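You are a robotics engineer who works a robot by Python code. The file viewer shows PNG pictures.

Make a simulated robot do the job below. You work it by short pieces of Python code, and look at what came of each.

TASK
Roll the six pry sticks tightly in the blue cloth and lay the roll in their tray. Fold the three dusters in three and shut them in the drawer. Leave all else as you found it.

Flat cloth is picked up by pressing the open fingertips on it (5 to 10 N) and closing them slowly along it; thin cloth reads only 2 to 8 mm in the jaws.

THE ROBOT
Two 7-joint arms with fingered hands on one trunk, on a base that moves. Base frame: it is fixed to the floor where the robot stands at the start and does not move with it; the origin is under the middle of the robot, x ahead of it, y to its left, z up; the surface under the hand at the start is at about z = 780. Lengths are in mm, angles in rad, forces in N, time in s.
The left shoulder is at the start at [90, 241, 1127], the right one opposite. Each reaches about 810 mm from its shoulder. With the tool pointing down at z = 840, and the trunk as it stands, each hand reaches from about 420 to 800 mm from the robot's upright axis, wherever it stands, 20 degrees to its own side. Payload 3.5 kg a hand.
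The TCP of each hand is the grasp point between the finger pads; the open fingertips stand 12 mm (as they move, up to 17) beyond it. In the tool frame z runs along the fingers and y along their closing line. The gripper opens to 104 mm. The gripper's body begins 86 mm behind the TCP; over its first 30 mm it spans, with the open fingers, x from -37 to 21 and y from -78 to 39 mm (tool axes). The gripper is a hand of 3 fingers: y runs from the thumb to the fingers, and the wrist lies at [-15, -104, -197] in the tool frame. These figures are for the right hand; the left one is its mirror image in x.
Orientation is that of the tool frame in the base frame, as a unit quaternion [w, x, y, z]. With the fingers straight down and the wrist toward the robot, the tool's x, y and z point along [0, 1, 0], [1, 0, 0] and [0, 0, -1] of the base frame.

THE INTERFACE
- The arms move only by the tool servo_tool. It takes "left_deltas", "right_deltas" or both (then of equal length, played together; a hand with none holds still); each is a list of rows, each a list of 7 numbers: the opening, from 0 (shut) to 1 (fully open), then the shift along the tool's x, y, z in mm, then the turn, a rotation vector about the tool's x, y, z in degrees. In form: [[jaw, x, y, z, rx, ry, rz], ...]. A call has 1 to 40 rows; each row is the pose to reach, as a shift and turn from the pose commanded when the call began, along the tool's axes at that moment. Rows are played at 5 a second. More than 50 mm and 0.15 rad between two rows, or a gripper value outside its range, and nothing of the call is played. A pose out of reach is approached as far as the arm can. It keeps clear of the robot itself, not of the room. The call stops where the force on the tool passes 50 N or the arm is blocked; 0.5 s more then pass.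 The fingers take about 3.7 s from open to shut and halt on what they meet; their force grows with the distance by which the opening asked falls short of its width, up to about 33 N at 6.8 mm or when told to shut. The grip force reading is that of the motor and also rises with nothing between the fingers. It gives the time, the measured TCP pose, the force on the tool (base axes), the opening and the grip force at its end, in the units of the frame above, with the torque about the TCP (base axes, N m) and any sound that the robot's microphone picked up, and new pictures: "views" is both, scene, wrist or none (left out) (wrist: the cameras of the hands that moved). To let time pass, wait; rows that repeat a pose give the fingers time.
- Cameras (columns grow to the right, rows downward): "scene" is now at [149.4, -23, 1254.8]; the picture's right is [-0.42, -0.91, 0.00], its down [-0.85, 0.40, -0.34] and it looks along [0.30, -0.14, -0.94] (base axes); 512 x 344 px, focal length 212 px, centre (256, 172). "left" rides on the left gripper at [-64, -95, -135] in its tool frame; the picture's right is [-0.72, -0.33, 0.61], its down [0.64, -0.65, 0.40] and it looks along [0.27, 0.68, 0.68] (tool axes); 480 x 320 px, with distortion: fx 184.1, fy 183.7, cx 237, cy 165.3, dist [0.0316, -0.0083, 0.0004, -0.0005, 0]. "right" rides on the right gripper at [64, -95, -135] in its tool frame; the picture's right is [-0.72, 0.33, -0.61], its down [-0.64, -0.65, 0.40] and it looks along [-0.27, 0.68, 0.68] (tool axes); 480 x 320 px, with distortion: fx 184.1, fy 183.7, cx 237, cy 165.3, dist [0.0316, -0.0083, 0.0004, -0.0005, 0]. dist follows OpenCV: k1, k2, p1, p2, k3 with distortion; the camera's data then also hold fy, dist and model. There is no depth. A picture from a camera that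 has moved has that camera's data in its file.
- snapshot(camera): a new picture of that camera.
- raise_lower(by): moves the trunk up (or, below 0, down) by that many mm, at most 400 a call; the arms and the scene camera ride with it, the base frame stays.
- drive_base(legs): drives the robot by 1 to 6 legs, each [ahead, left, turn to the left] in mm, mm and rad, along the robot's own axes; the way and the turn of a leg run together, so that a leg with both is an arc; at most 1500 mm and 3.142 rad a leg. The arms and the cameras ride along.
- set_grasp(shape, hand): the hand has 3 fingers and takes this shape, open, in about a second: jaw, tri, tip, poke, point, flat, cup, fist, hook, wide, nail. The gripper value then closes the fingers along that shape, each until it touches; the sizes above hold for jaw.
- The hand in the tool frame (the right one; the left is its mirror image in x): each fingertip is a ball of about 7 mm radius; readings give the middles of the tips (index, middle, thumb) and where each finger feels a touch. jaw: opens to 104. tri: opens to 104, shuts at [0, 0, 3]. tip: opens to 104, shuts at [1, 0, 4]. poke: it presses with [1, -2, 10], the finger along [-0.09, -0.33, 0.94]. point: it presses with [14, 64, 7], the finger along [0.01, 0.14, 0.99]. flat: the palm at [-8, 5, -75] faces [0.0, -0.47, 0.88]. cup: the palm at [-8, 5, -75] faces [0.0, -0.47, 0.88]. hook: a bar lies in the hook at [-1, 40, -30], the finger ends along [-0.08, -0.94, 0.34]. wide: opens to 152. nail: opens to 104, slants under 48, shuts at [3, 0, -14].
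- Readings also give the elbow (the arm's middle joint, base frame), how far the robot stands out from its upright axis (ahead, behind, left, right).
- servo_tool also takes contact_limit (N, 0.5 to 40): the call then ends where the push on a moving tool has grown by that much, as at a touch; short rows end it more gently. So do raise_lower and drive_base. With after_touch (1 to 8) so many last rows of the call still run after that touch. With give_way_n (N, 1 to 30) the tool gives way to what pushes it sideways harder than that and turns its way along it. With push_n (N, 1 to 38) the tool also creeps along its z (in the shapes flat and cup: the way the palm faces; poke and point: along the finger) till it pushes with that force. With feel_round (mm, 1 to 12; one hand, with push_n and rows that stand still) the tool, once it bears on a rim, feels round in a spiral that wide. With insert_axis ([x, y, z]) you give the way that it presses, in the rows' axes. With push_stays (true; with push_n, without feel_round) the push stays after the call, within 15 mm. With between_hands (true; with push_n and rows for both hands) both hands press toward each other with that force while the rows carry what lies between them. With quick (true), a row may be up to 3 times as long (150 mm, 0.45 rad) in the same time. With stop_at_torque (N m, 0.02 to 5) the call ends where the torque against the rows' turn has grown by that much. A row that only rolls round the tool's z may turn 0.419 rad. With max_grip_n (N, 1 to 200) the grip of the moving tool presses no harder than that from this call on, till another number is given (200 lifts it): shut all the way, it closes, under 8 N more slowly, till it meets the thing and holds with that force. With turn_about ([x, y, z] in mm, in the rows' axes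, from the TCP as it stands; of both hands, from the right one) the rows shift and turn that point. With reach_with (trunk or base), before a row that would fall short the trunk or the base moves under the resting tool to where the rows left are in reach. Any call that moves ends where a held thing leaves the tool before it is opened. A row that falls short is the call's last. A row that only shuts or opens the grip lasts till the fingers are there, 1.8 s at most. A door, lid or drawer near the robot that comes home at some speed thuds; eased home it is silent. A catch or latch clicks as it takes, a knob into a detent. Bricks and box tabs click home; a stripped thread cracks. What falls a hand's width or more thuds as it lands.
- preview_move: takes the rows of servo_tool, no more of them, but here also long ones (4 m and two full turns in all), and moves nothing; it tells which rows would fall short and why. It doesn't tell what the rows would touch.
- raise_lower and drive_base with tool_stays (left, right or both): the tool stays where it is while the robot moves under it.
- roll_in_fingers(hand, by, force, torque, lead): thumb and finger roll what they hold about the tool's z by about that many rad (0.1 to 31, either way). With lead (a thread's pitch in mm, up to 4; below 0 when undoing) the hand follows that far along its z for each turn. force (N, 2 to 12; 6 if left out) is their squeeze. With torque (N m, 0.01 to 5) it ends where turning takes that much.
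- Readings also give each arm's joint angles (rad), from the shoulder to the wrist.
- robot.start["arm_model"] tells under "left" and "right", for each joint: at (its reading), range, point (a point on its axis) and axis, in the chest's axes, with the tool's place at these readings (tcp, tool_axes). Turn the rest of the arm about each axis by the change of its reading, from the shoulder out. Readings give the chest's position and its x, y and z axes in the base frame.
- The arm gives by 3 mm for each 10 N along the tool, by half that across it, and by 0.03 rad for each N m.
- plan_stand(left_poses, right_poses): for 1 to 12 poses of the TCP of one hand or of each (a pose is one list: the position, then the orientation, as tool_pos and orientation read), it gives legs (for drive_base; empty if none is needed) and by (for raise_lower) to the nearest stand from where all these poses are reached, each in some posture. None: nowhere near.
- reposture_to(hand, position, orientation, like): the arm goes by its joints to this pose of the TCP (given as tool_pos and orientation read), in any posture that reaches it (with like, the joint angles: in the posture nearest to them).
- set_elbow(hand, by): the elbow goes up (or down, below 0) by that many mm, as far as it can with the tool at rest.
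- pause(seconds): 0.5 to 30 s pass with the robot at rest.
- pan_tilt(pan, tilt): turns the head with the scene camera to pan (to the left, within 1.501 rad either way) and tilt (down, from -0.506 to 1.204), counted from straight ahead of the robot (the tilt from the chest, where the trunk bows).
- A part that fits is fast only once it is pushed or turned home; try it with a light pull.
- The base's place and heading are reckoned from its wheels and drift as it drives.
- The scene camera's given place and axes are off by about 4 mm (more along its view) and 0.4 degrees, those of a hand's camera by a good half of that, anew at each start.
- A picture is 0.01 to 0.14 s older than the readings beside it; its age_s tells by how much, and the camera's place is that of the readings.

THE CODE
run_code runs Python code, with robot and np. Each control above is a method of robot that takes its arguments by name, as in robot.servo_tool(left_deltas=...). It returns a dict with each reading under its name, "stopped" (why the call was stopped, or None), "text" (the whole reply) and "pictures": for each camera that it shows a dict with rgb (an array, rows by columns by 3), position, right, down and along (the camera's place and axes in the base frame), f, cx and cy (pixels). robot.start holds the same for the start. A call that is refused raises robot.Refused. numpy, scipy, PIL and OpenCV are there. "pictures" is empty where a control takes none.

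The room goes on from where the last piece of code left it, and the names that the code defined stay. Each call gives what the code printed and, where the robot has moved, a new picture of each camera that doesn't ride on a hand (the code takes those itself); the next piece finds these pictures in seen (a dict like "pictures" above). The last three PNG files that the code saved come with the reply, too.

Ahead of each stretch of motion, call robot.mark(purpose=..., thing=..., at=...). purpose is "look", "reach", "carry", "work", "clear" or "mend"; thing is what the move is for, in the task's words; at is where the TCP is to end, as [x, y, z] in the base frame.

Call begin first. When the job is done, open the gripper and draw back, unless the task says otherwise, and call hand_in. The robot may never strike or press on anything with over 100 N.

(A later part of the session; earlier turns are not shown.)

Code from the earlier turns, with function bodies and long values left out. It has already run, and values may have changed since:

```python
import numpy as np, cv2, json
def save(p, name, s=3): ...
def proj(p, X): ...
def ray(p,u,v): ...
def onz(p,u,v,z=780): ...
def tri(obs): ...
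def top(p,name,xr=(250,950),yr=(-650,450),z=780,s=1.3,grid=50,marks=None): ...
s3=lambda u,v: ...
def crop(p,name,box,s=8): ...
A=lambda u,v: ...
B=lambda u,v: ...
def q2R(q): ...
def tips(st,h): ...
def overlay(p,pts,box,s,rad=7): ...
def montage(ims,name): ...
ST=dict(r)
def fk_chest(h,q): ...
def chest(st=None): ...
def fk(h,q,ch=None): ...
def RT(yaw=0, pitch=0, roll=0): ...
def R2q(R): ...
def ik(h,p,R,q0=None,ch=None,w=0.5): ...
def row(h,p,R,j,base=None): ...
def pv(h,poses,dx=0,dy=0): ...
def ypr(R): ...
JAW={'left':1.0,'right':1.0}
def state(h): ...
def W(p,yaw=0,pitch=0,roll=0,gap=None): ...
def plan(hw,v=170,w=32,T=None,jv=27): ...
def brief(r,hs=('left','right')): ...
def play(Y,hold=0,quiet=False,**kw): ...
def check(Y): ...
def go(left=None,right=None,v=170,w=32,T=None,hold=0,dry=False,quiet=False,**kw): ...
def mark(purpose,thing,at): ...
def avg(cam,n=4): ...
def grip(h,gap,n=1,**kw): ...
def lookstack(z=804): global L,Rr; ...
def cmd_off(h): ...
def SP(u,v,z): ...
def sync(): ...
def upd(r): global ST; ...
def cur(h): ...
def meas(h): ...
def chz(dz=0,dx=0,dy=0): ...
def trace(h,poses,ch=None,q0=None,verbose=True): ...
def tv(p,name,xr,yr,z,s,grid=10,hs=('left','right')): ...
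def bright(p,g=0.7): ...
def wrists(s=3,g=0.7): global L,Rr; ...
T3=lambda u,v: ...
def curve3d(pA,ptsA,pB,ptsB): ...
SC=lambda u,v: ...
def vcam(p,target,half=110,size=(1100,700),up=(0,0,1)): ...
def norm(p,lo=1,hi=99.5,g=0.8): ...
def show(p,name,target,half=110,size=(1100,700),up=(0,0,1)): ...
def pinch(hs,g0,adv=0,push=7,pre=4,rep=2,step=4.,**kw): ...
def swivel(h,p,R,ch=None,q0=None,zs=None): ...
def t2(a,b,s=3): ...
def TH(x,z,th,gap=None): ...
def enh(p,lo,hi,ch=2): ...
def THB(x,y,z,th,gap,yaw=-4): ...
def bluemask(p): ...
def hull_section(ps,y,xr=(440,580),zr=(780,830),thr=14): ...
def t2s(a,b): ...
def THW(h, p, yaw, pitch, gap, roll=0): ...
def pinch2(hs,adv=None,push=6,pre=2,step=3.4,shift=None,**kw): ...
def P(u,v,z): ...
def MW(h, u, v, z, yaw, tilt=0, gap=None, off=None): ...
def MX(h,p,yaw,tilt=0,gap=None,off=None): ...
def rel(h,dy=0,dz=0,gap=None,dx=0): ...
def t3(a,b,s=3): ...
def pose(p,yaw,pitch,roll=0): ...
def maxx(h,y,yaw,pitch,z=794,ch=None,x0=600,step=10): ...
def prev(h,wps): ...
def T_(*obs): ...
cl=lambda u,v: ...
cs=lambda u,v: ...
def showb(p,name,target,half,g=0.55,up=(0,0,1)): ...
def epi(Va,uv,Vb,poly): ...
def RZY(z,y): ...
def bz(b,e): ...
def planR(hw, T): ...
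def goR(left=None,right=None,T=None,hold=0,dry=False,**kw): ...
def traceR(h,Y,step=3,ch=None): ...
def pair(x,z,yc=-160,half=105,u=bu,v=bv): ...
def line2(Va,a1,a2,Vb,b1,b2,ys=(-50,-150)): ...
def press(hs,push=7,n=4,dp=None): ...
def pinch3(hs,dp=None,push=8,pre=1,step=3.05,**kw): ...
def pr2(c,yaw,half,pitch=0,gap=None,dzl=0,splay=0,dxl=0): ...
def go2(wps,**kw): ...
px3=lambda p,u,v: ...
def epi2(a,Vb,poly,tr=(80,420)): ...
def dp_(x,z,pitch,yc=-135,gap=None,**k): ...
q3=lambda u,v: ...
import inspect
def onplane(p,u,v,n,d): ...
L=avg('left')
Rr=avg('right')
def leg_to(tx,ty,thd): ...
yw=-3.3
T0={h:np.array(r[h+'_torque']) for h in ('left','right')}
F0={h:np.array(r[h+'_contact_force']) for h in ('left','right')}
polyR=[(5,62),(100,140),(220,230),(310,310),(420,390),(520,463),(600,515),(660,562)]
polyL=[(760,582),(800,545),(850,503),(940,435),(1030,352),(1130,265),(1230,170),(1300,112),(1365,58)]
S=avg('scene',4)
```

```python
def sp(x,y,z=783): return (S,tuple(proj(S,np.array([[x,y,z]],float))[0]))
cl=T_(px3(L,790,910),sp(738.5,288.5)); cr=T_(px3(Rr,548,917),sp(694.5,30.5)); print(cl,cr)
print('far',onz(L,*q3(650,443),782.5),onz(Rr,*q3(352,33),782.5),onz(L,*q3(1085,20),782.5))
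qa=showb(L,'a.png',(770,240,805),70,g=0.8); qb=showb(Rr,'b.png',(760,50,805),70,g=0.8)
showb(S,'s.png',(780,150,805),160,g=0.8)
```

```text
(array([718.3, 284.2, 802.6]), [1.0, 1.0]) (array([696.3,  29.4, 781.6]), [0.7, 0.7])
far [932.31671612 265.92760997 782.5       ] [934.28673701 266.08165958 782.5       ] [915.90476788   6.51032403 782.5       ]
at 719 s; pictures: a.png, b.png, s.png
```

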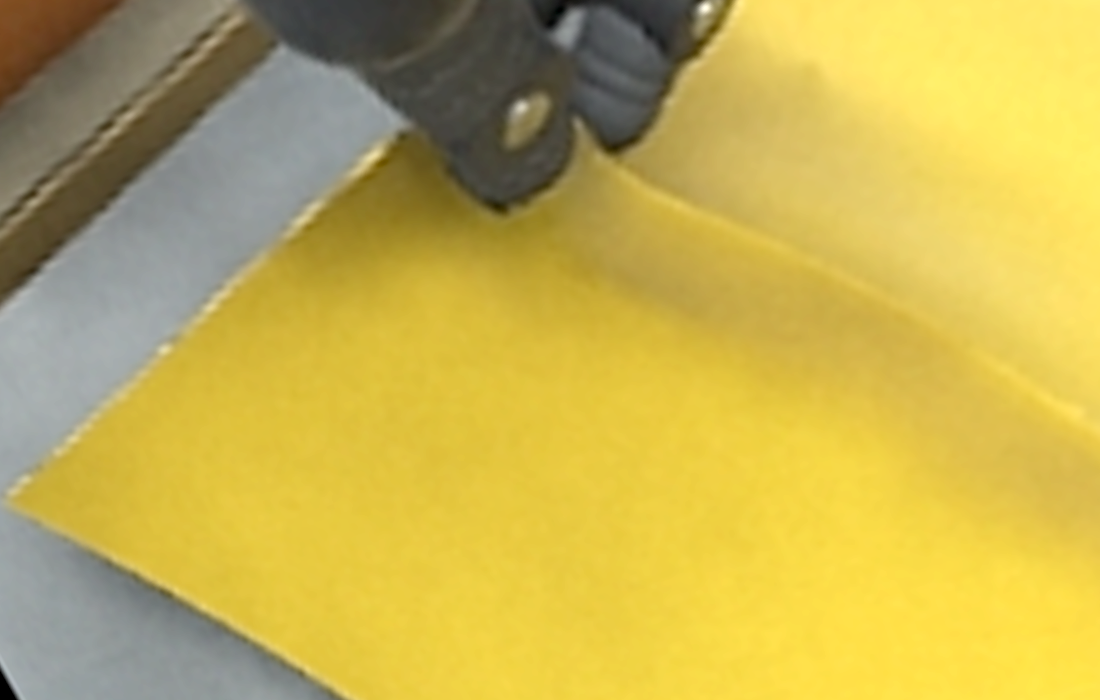

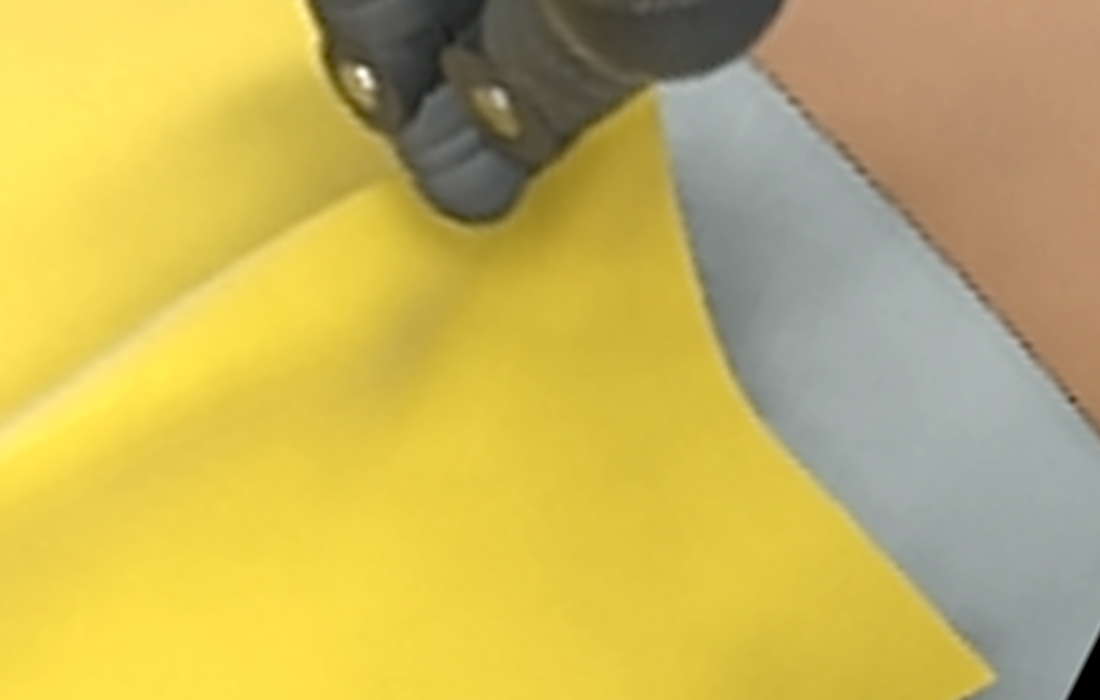

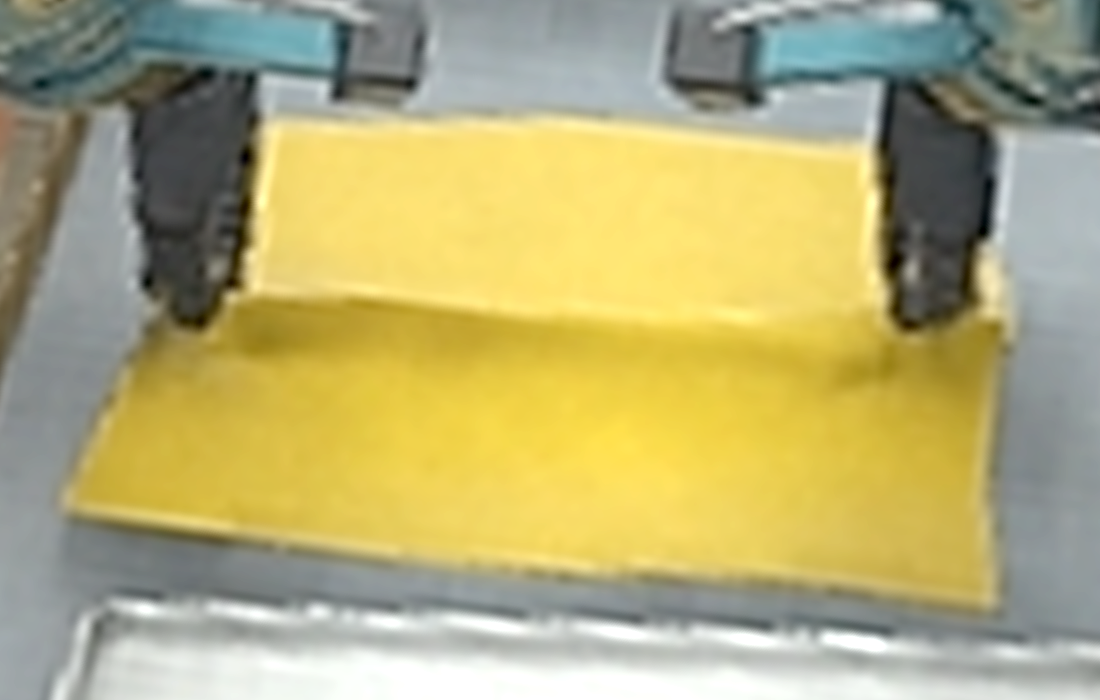

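```python
mark('mend','yellow duster',(777,42,820))
r=go(right=[W((777,42,820),yw,0,0,gap=40)],T=[1.6])
L=avg('left'); Rr=avg('right'); S=avg('scene',4)
qb=showb(Rr,'b.png',(770,50,805),80,g=0.8); qa=showb(L,'a.png',(790,90,805),80,g=0.8)
qs=showb(S,'s.png',(780,150,805),160,g=0.8)
```

```text
t 721.0 stopped: None
  right [777.5, 41.9, 819.6] [-3.3  0.2  0.1] F [0.3, 0.1, -0.1] gap 38.4 grip 0.0 elb [408.0, -59.0, 1036.0]
  + right joints allow a turn about the tool's z of [0.349, -0.349]
at 721 s; pictures: scene, b.png, a.png, s.png
```

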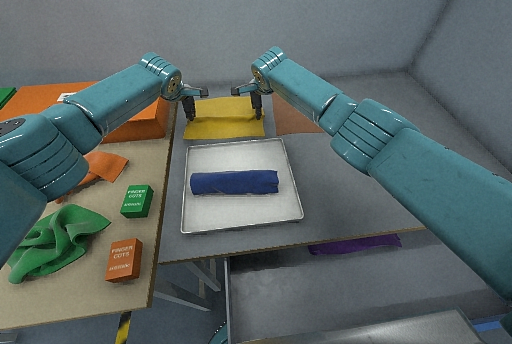

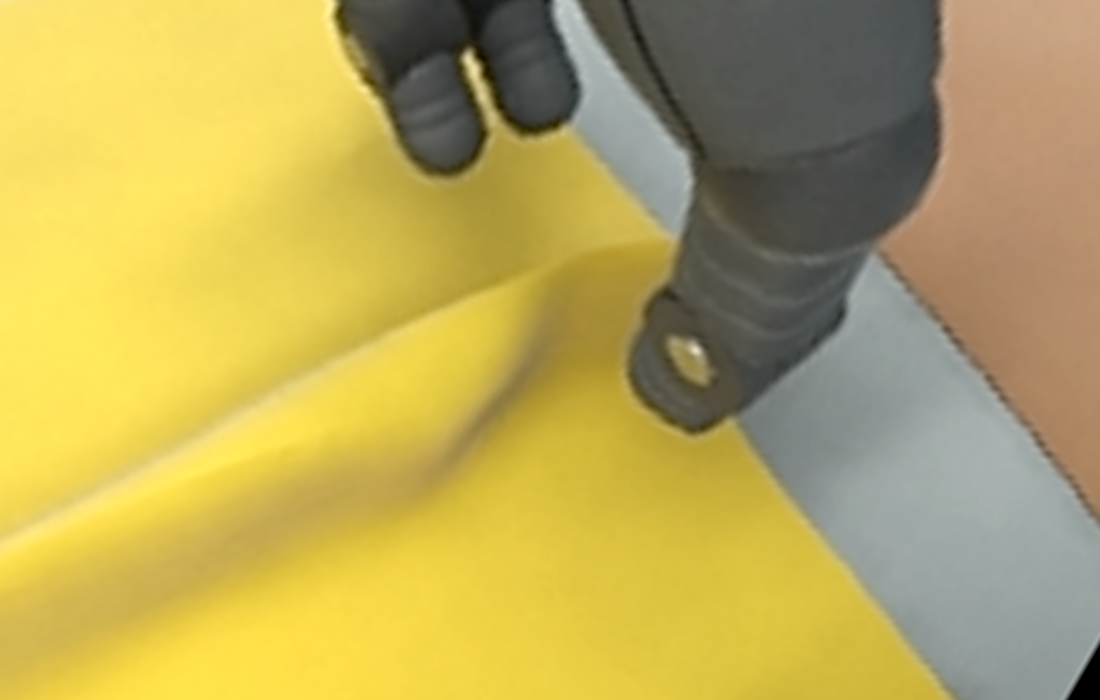

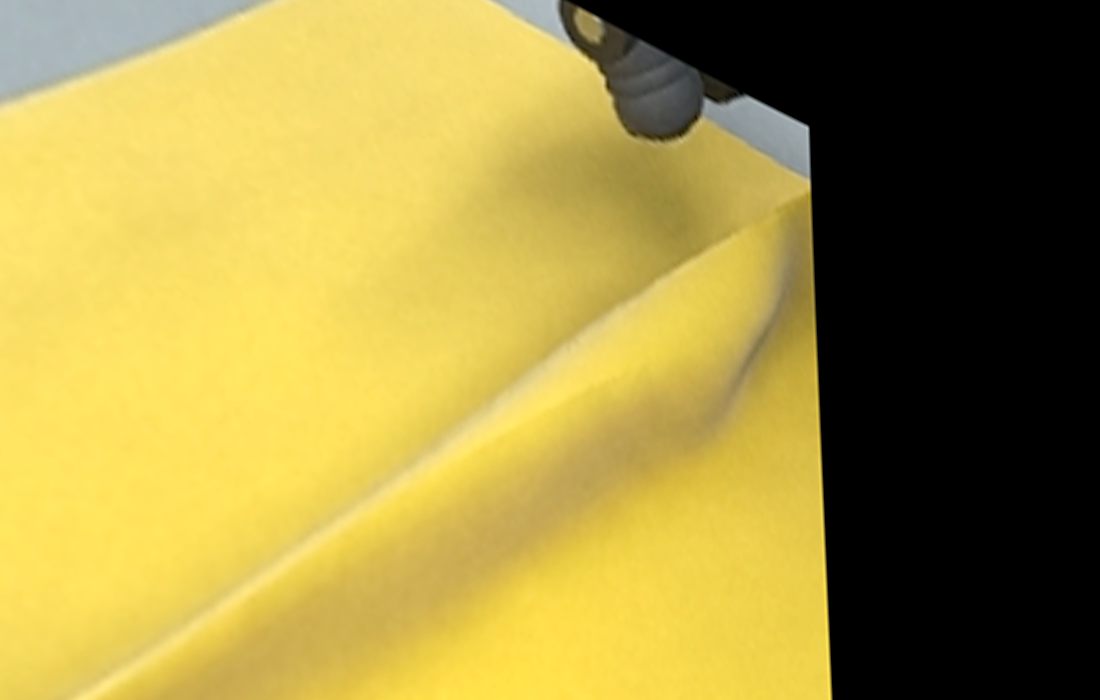

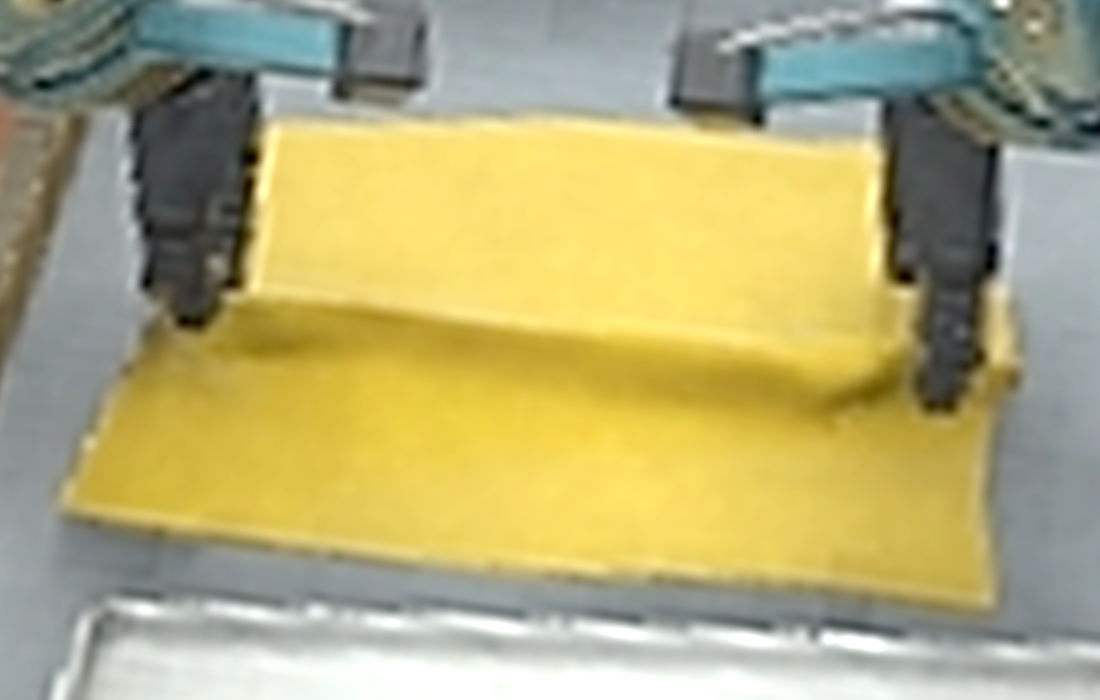

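```python
ps=[(600,335),(700,343),(800,352),(860,352),(905,345),(1015,365)]
for a in [(50,530),(250,415),(420,320),(520,275),(600,250),(660,240)]:
    print(a,epi2((qb,a),qs,ps,tr=(120,260)),onz(qb,*a,800).round(0))
print('crease low',T_((qb,(430,483)),(qa,(715,428))),T_((qb,(430,483)),(qs,(828,415))),'crease mid',T_((qb,(520,375)),(qa,(765,335))))
print('side edge',[onz(qb,*a,782.5).round(0) for a in [(570,130),(670,235),(735,418),(850,570),(945,695)]])
print('corner',onz(qs,990,605,782.5))
```

```text
(50, 530) (array([785.5, 120.6, 804.4]), 0.2) [788. 121. 800.]
(250, 415) (array([792. ,  89.4, 795.3]), 0.2) [789.  90. 800.]
(420, 320) (array([795. ,  57.9, 791. ]), 0.2) [789.  61. 800.]
(520, 275) (array([788.2,  42.8, 798.5]), 0.0) [787.  43. 800.]
(600, 250) (array([785.9,  28.5, 796.8]), 0.1) [784.  30. 800.]
(660, 240) (array([780.5,  20.6, 799.1]), 0.2) [780.  21. 800.]
crease low (array([771.8,  71.5, 785.9]), [0.4, 0.4]) (array([771.8,  70. , 785.6]), [1.5, 1.5]) crease mid (array([780.1,  48.6, 784.3]), [0.3, 0.3])
side edge [array([822.,   8., 782.]), array([790.,   9., 782.]), array([754.,  24., 782.]), array([724.,  28., 782.]), array([702.,  30., 782.])]
corner [696.84775922  31.5967935  782.5       ]
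at 721 s; pictures: none, as the robot has not moved
```

```python
mark('mend','yellow duster',(773,42,792))
r=go(right=[W((775,42,806),yw,-0.4,0,gap=41),W((773.5,42,794),yw,-0.4,0,gap=41)],v=50)
r=pinch3(['right'],push=7,pre=4)
L=avg('left'); Rr=avg('right'); S=avg('scene',4)
qb=showb(Rr,'b.png',(770,50,795),80,g=0.8); qa=showb(L,'a.png',(780,220,805),90,g=0.8)
qs=showb(S,'s.png',(780,150,805),160,g=0.8); print(ST['right_fingertips'],ST['left_fingertips'],ST['left_finger_gap'])
```

```text
t 722.3 stopped: None
  right [773.5, 42.4, 794.1] [-3.3 -0.2  0.2] F [0.3, -0.9, 0.1] gap 38.7 grip 0.1 elb [405.0, -52.0, 1028.0]
  + right joints allow a turn about the tool's z of [0.175, -0.349]
t 724.5 stopped: stopped in row 7 (right hand): the held thing left the tool; the commanded pose is now the measured one
  right [775.3, 43.4, 792.8] [-3.1  0.2  0.2] F [-0.6, -0.4, 4.8] gap 32.1 grip 0.0 elb [405.0, -48.0, 1029.0]
  + left_mean force [-0.29, -0.32, -0.71]
  + right_mean force [0.46, -1.15, 4.93]
  + right joints allow a turn about the tool's z of [0.175, -0.349]
  + stopped in row 7 (right hand) the held thing left the tool; the commanded pose is now the measured one
t 730.0 stopped: None
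  right [776.2, 42.4, 790.9] [-3.1  0.4  0.3] F [1.1, -1.7, 7.0] gap 6.0 grip 33.1 elb [405.0, -46.0, 1030.0]
  + left_mean force [-0.32, -0.37, -0.49]
  + right_mean force [0.35, -0.43, 6.59]
  + right joints allow a turn about the tool's z of [0.175, -0.349]
[[7.3, 9.1, 3.3], [-10.7, 8.2, 1.8], [0.6, -4.0, 0.5]] [[-6.1, 9.0, 4.5], [9.6, 4.6, 0.9], [-0.9, -3.7, 1.3]] 2.4
at 730 s; pictures: scene, b.png, a.png, s.png
```

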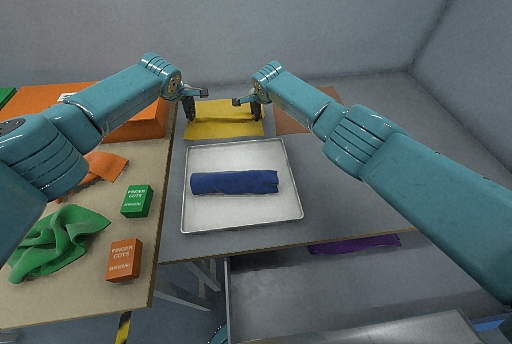

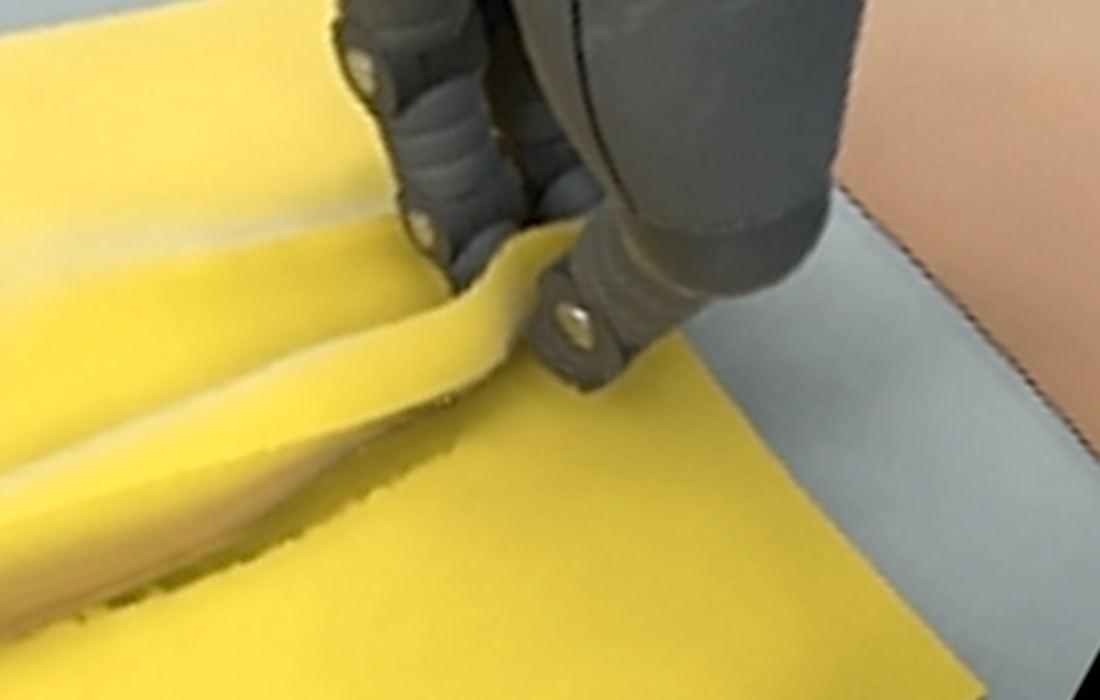

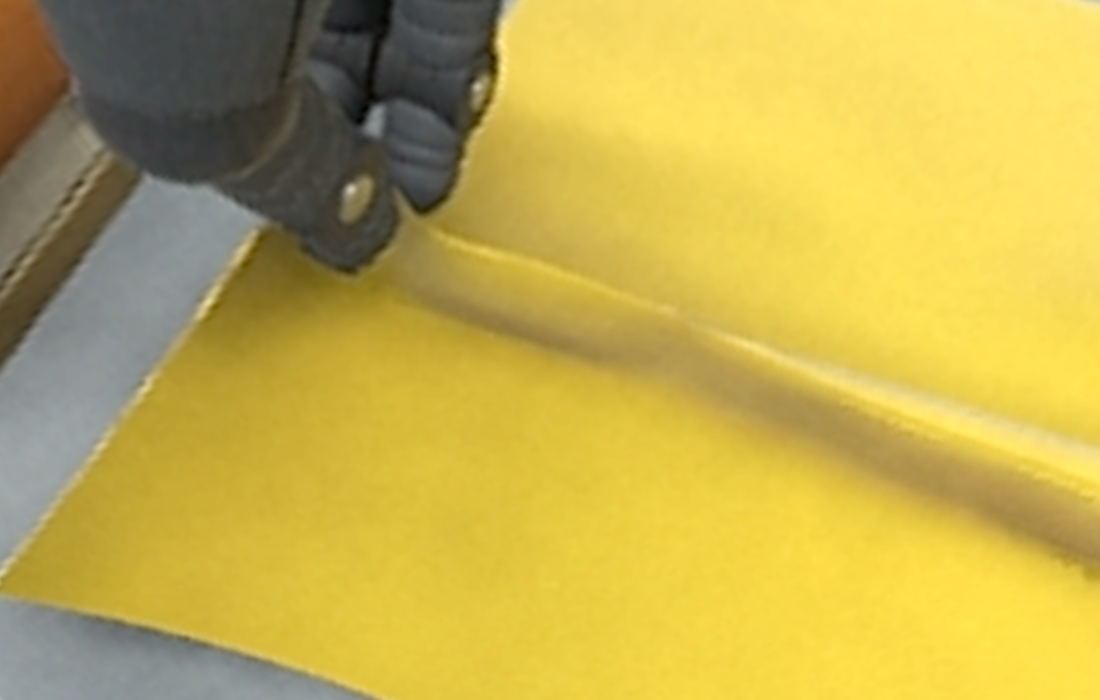

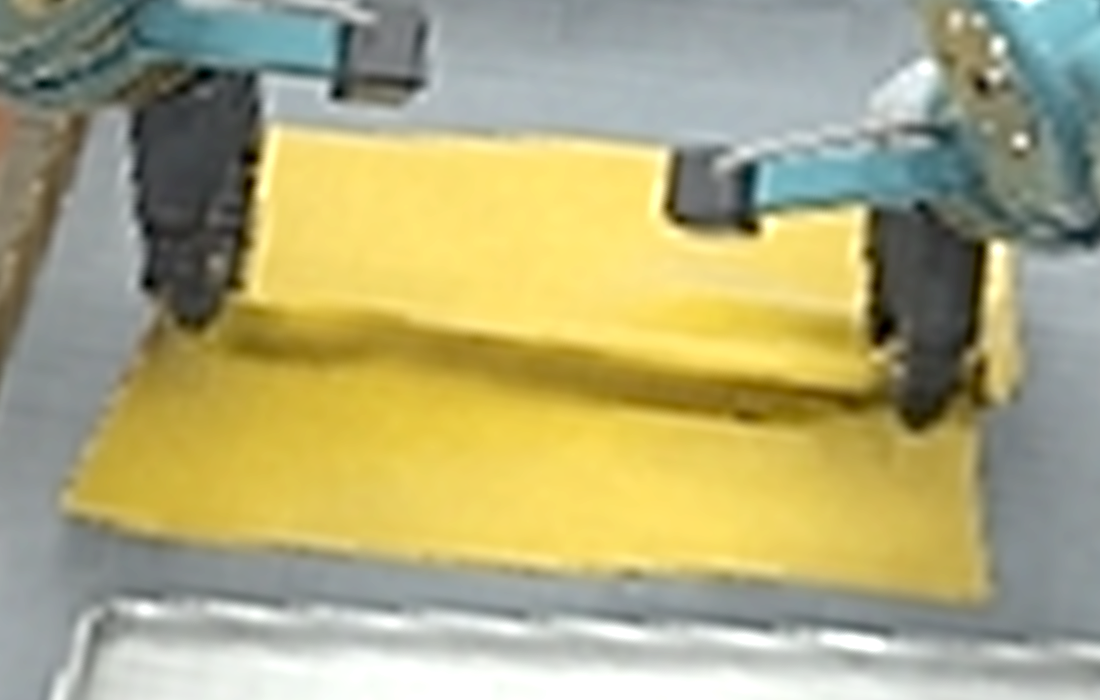

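```python
nu=np.array([np.cos(np.radians(yw)),np.sin(np.radians(yw)),0]); pR=np.array(ST['right_tool_pos'])
for off in (-2,2,6): print(off,[onplane(qb,*a,nu,nu@pR+off).round(0) for a in [(520,235),(575,220),(465,290)]])
top(Rr,'b.png',(660,1000),(-30,330),782.5,3,20); top(L,'a.png',(660,1000),(-30,330),782.5,3,20)
showb(S,'s.png',(775,40,795),70,g=0.8)
```

```text
-2 [array([775.,  52., 816.]), array([774.,  43., 814.]), array([775.,  60., 810.])]
2 [array([779.,  49., 811.]), array([778.,  40., 809.]), array([779.,  58., 805.])]
6 [array([782.,  47., 806.]), array([782.,  37., 804.]), array([783.,  56., 800.])]
at 730 s; pictures: b.png, a.png, s.png
```

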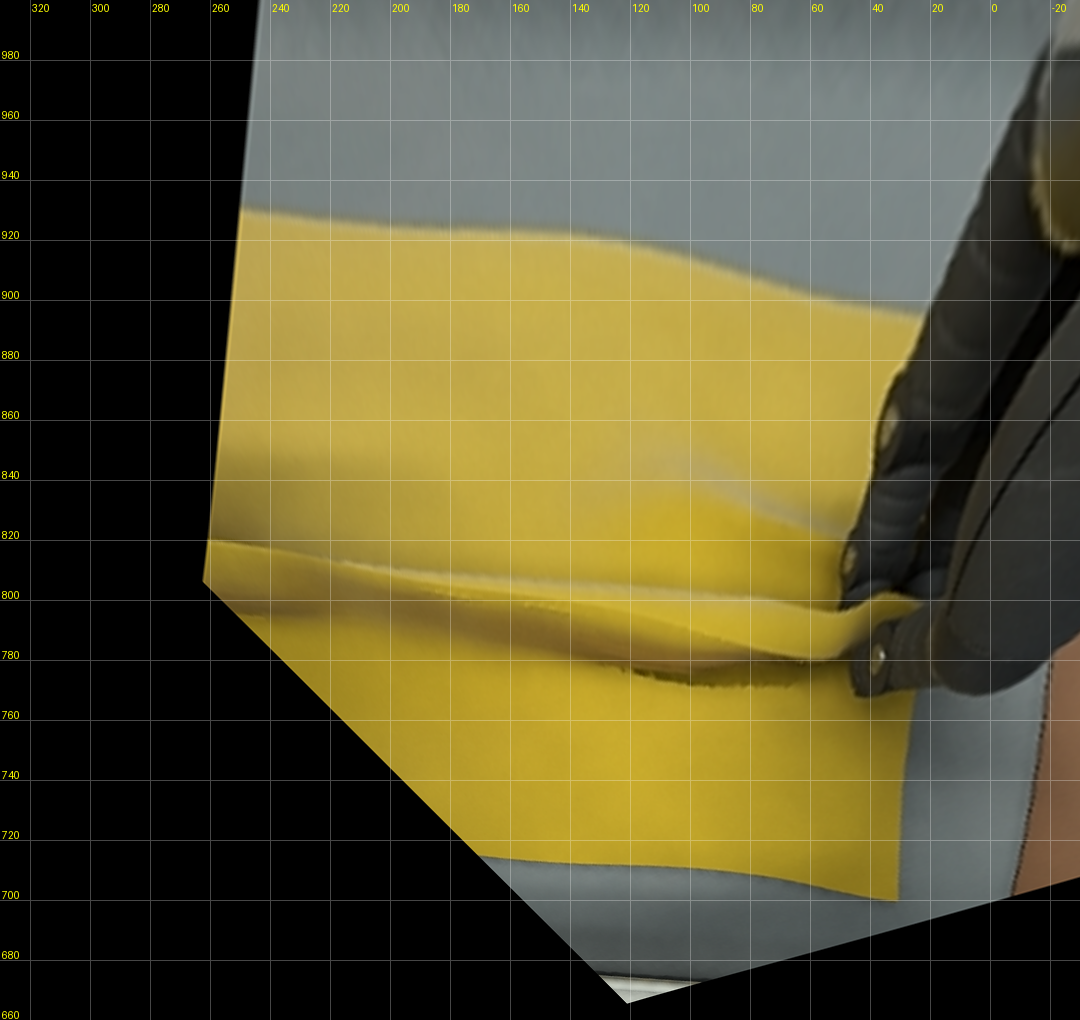

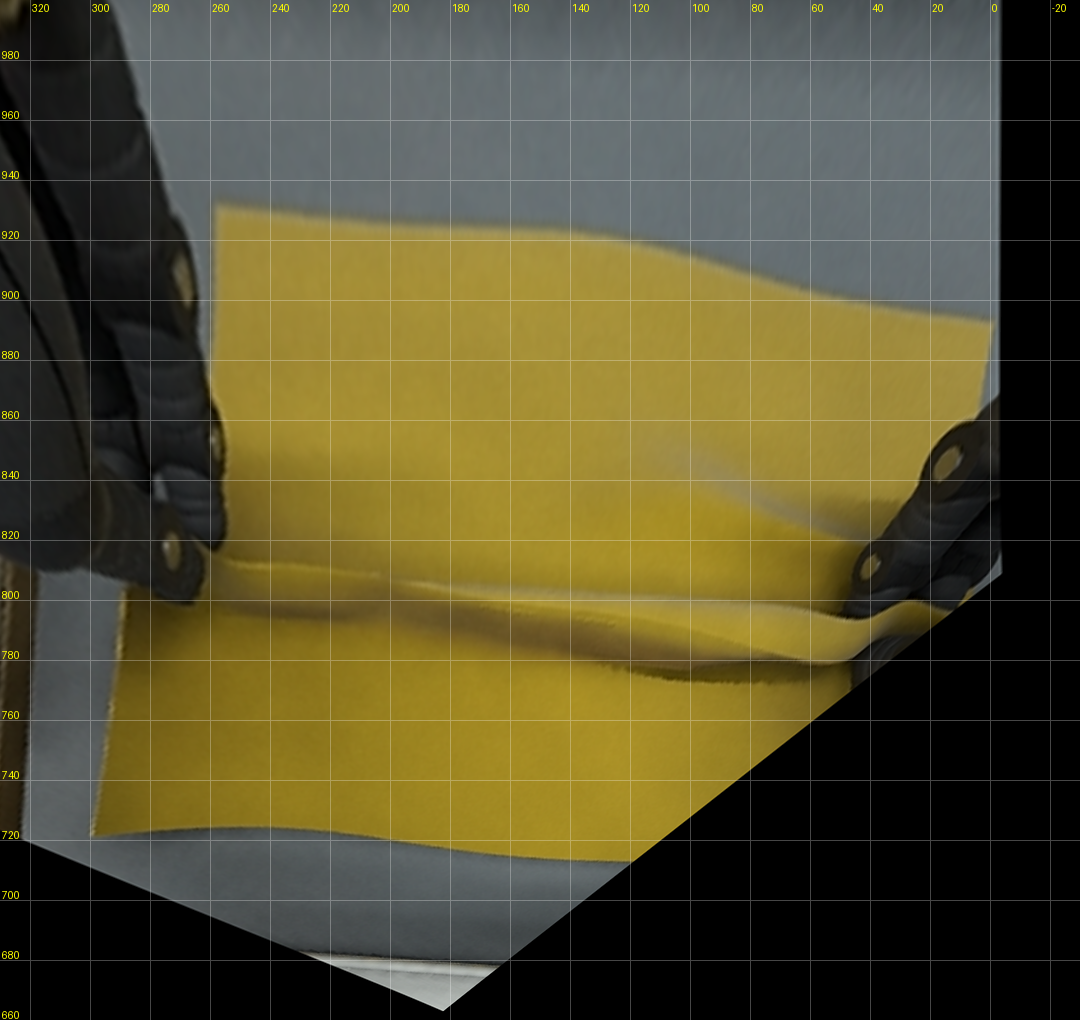

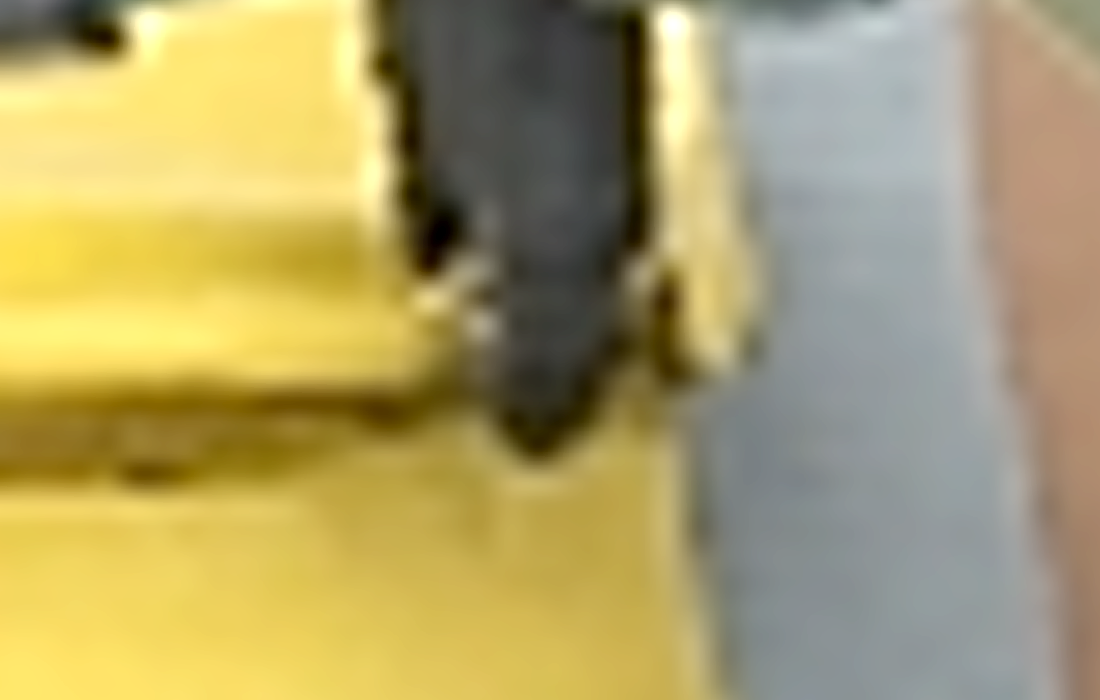

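```python
JAW['left']=0
mark('mend','yellow duster',(788,252,803))
r=go(left=[W((777,252,808),yw,0,0)],v=40)
JAW['left']=2.4/104
r=go(left=[W((787,252,805),yw,0.5,0,gap=38)],T=[1.5])
L=avg('left'); Rr=avg('right'); S=avg('scene',4)
qa=showb(L,'a.png',(770,240,795),80,g=0.8)
qs=showb(S,'s.png',(780,200,795),110,g=0.8); top(L,'b.png',(660,1000),(-30,330),782.5,3,20)
```

```text
t 731.1 stopped: None
  left [776.8, 251.6, 807.9] [-3.4  0.1  0.1] F [0.2, -0.6, 0.2] gap 2.4 grip 33.3 elb [441.0, 422.0, 1047.0]
  + left joints allow a turn about the tool's z of [0.524, -0.524]
t 733.9 stopped: None
  left [787.3, 251.7, 804.4] [-3.4  0.1  0.1] F [-0.5, -0.4, -0.2] gap 36.3 grip 0.1 elb [441.0, 403.0, 1048.0]
  + left joints allow a turn about the tool's z of [0.349, -0.349]
at 734 s; pictures: scene, a.png, s.png, b.png
```

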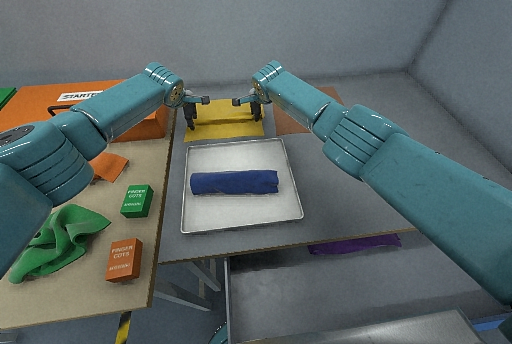

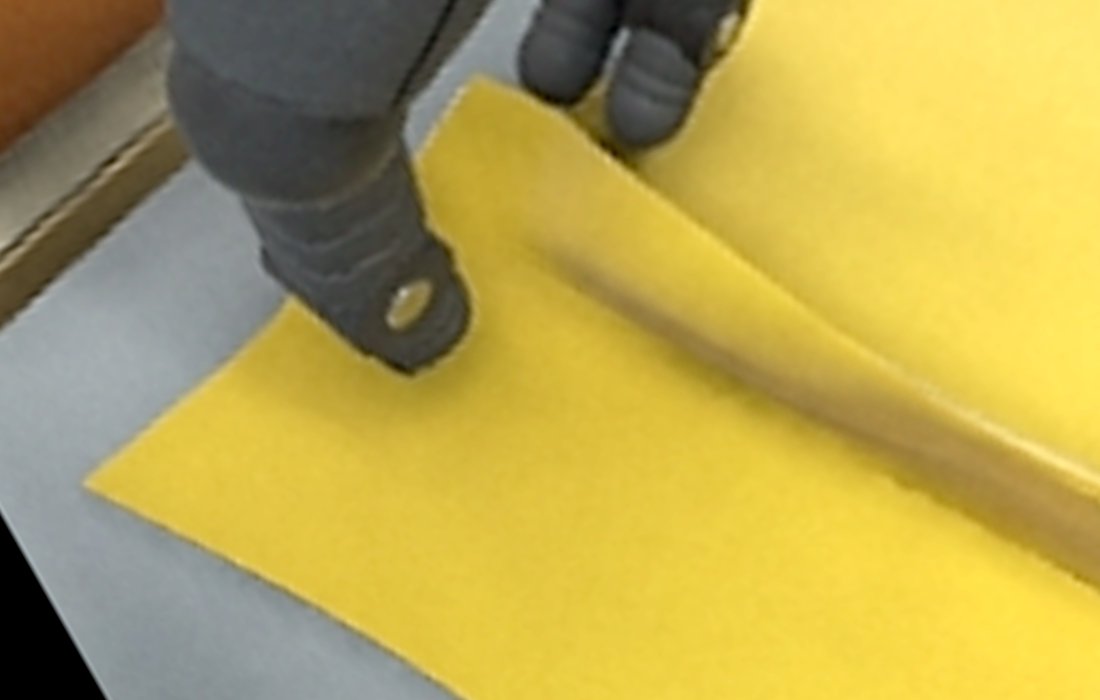

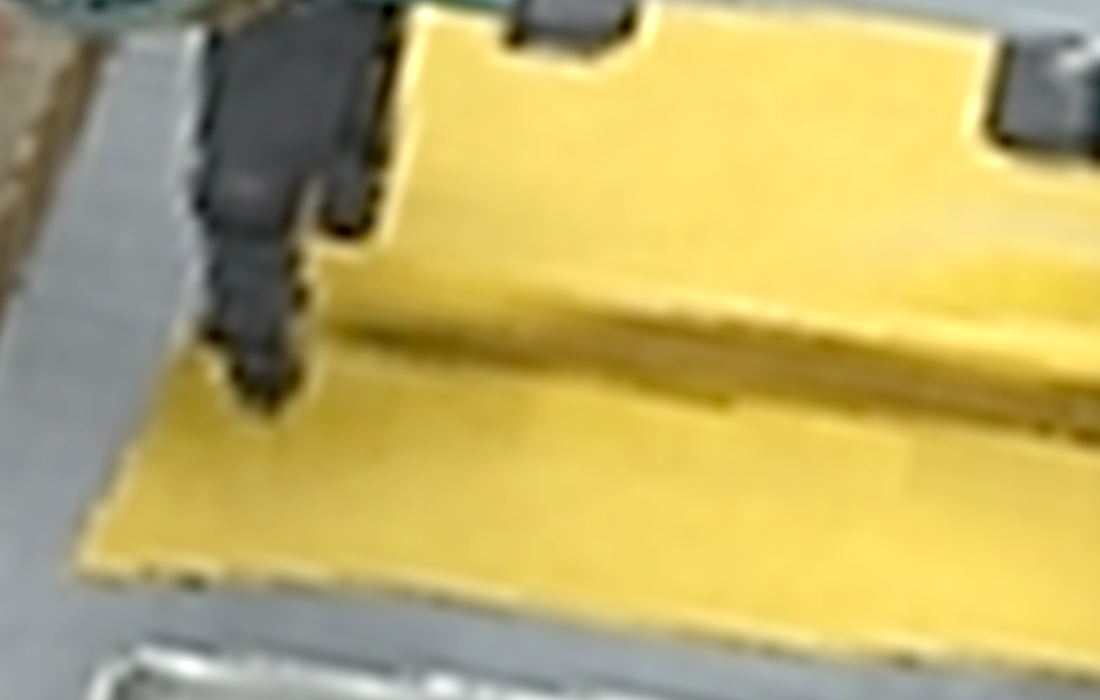

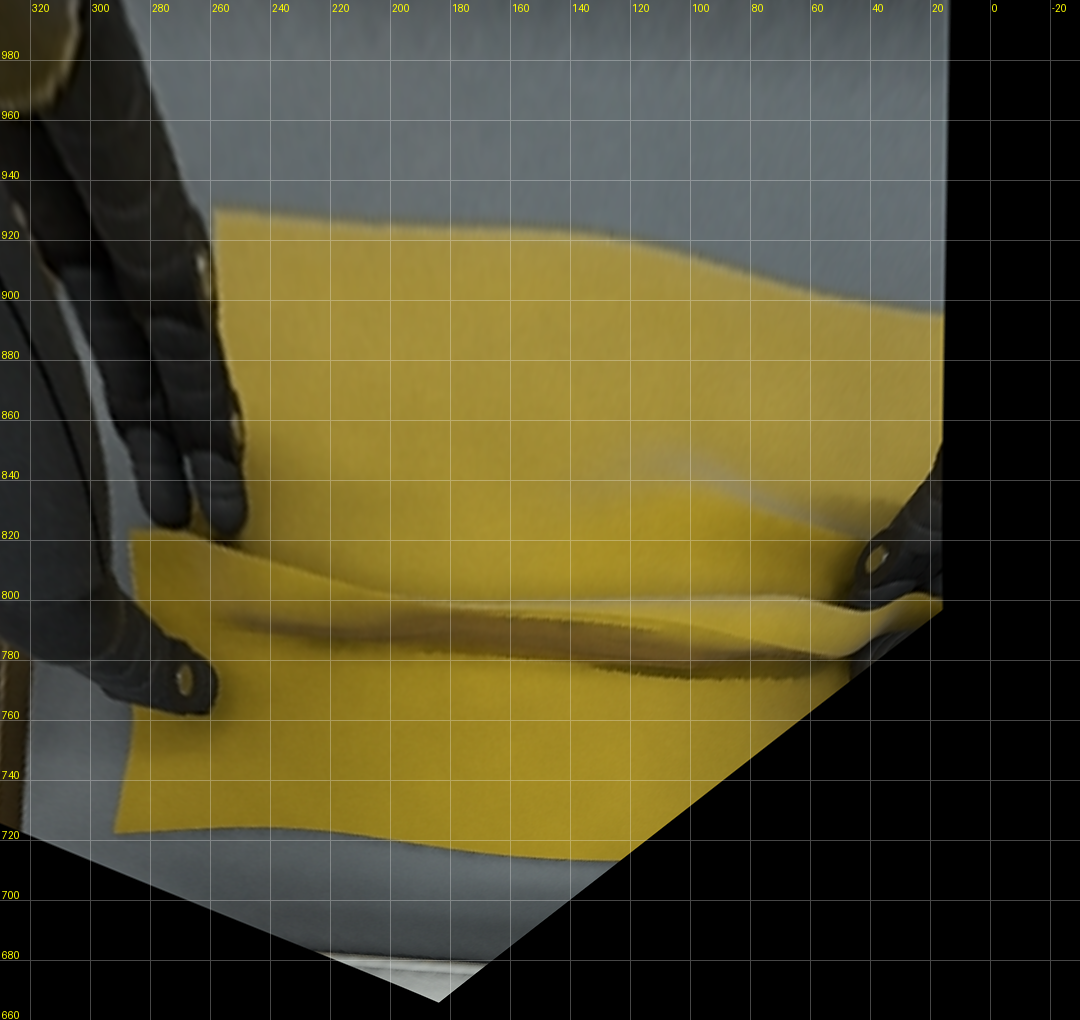

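```python
def stroke(h,g1,dx,p1,push=6,pre=2,step=3.05,post=2,p0=None):
    # close/open from the present gap to g1 under push, while the TCP shifts dx along the heading and the pitch goes to p1
    g0=JAW[h]*104; P,R=cur(h); y0,pp,_=ypr(R); u=np.array([np.cos(np.radians(y0)),np.sin(np.radians(y0)),0])
    p0=pp if p0 is None else p0
    n=int(np.ceil(abs(g1-g0)/step)); gs=[g0+np.sign(g1-g0)*min(abs(g1-g0),abs(g1-g0)-step*(n-1-i)) for i in range(n)]
    seq=[(g0,0.,p0)]*pre+[(g,dx*(i+1)/n,p0+(p1-p0)*(i+1)/n) for i,g in enumerate(gs)]; seq+=[seq[-1]]*post
    done=0
    for attempt in range(5):
        Pc,Rc=cur(h); rows=[]
        for g,d,p in seq[done:]:
            t=P+d*u; t[2]=Pc[2]; rows.append([float(v) for v in row(h,t,RT(y0,p,0),max(g,0)/104.)])
        r=upd(robot.servo_tool(**{h+'_deltas':rows},push_n=push)); brief(r,[h])
        if not r['stopped']: JAW[h]=max(g1,0)/104.; break
        k=int(r['stopped'].split('row ')[1].split()[0].strip(':')); done=min(len(seq)-1,done+k); JAW[h]=seq[done-1][0]/104.
        if 'left the tool' not in r['stopped']: break
    M=np.array(r[h+'_torque'])-T0[h]; Fz=(np.array(r[h+'_contact_force'])-F0[h])[2]
    print('load at %.0f'%(-1000*(M@cur(h)[1][:,0])/max(Fz,1)),r[h+'_fingertips']); return r
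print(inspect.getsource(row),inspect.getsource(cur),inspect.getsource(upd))
```

```text
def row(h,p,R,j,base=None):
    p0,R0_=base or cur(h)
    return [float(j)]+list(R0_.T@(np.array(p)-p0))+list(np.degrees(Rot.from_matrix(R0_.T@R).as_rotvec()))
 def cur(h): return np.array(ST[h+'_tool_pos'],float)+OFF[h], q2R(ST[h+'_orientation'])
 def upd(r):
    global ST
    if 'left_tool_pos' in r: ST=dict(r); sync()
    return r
at 734 s; pictures: none, as the robot has not moved
```

```python
mark('mend','yellow duster',(780,252,792))
r=go(left=[W((793,250,794),yw,2.5,0,gap=34)],T=[0.7])
r=stroke('left',0,-14,1.5,push=6,pre=3)
L=avg('left'); Rr=avg('right'); S=avg('scene',4)
qa=showb(L,'a.png',(770,240,795),80,g=0.8)
qs=showb(S,'s.png',(780,200,795),110,g=0.8); top(L,'b.png',(660,1000),(-30,330),782.5,3,20)
```

```text
t 735.0 stopped: None
  left [793.4, 249.5, 793.9] [-3.1  2.6 -0.3] F [-0.2, 0.1, -0.1] gap 34.5 grip 0.1 elb [439.0, 399.0, 1041.0]
  + left joints allow a turn about the tool's z of [0.349, -0.349]
t 738.9 stopped: None
  left [781.5, 249.7, 791.4] [-3.1  2.4 -0.2] F [1.3, -0.8, 7.2] gap 3.9 grip 32.5 elb [438.0, 417.0, 1036.0]
  + left_mean force [2.05, -0.36, 7.18]
  + right_mean force [1.96, -1.09, 6.34]
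  + left joints allow a turn about the tool's z of [0.524, -0.524]
load at 10 [[-5.7, 9.3, 3.6], [12.1, 4.2, 2.2], [-1.2, -4.1, 0.5]]
at 739 s; pictures: scene, a.png, s.png, b.png
```

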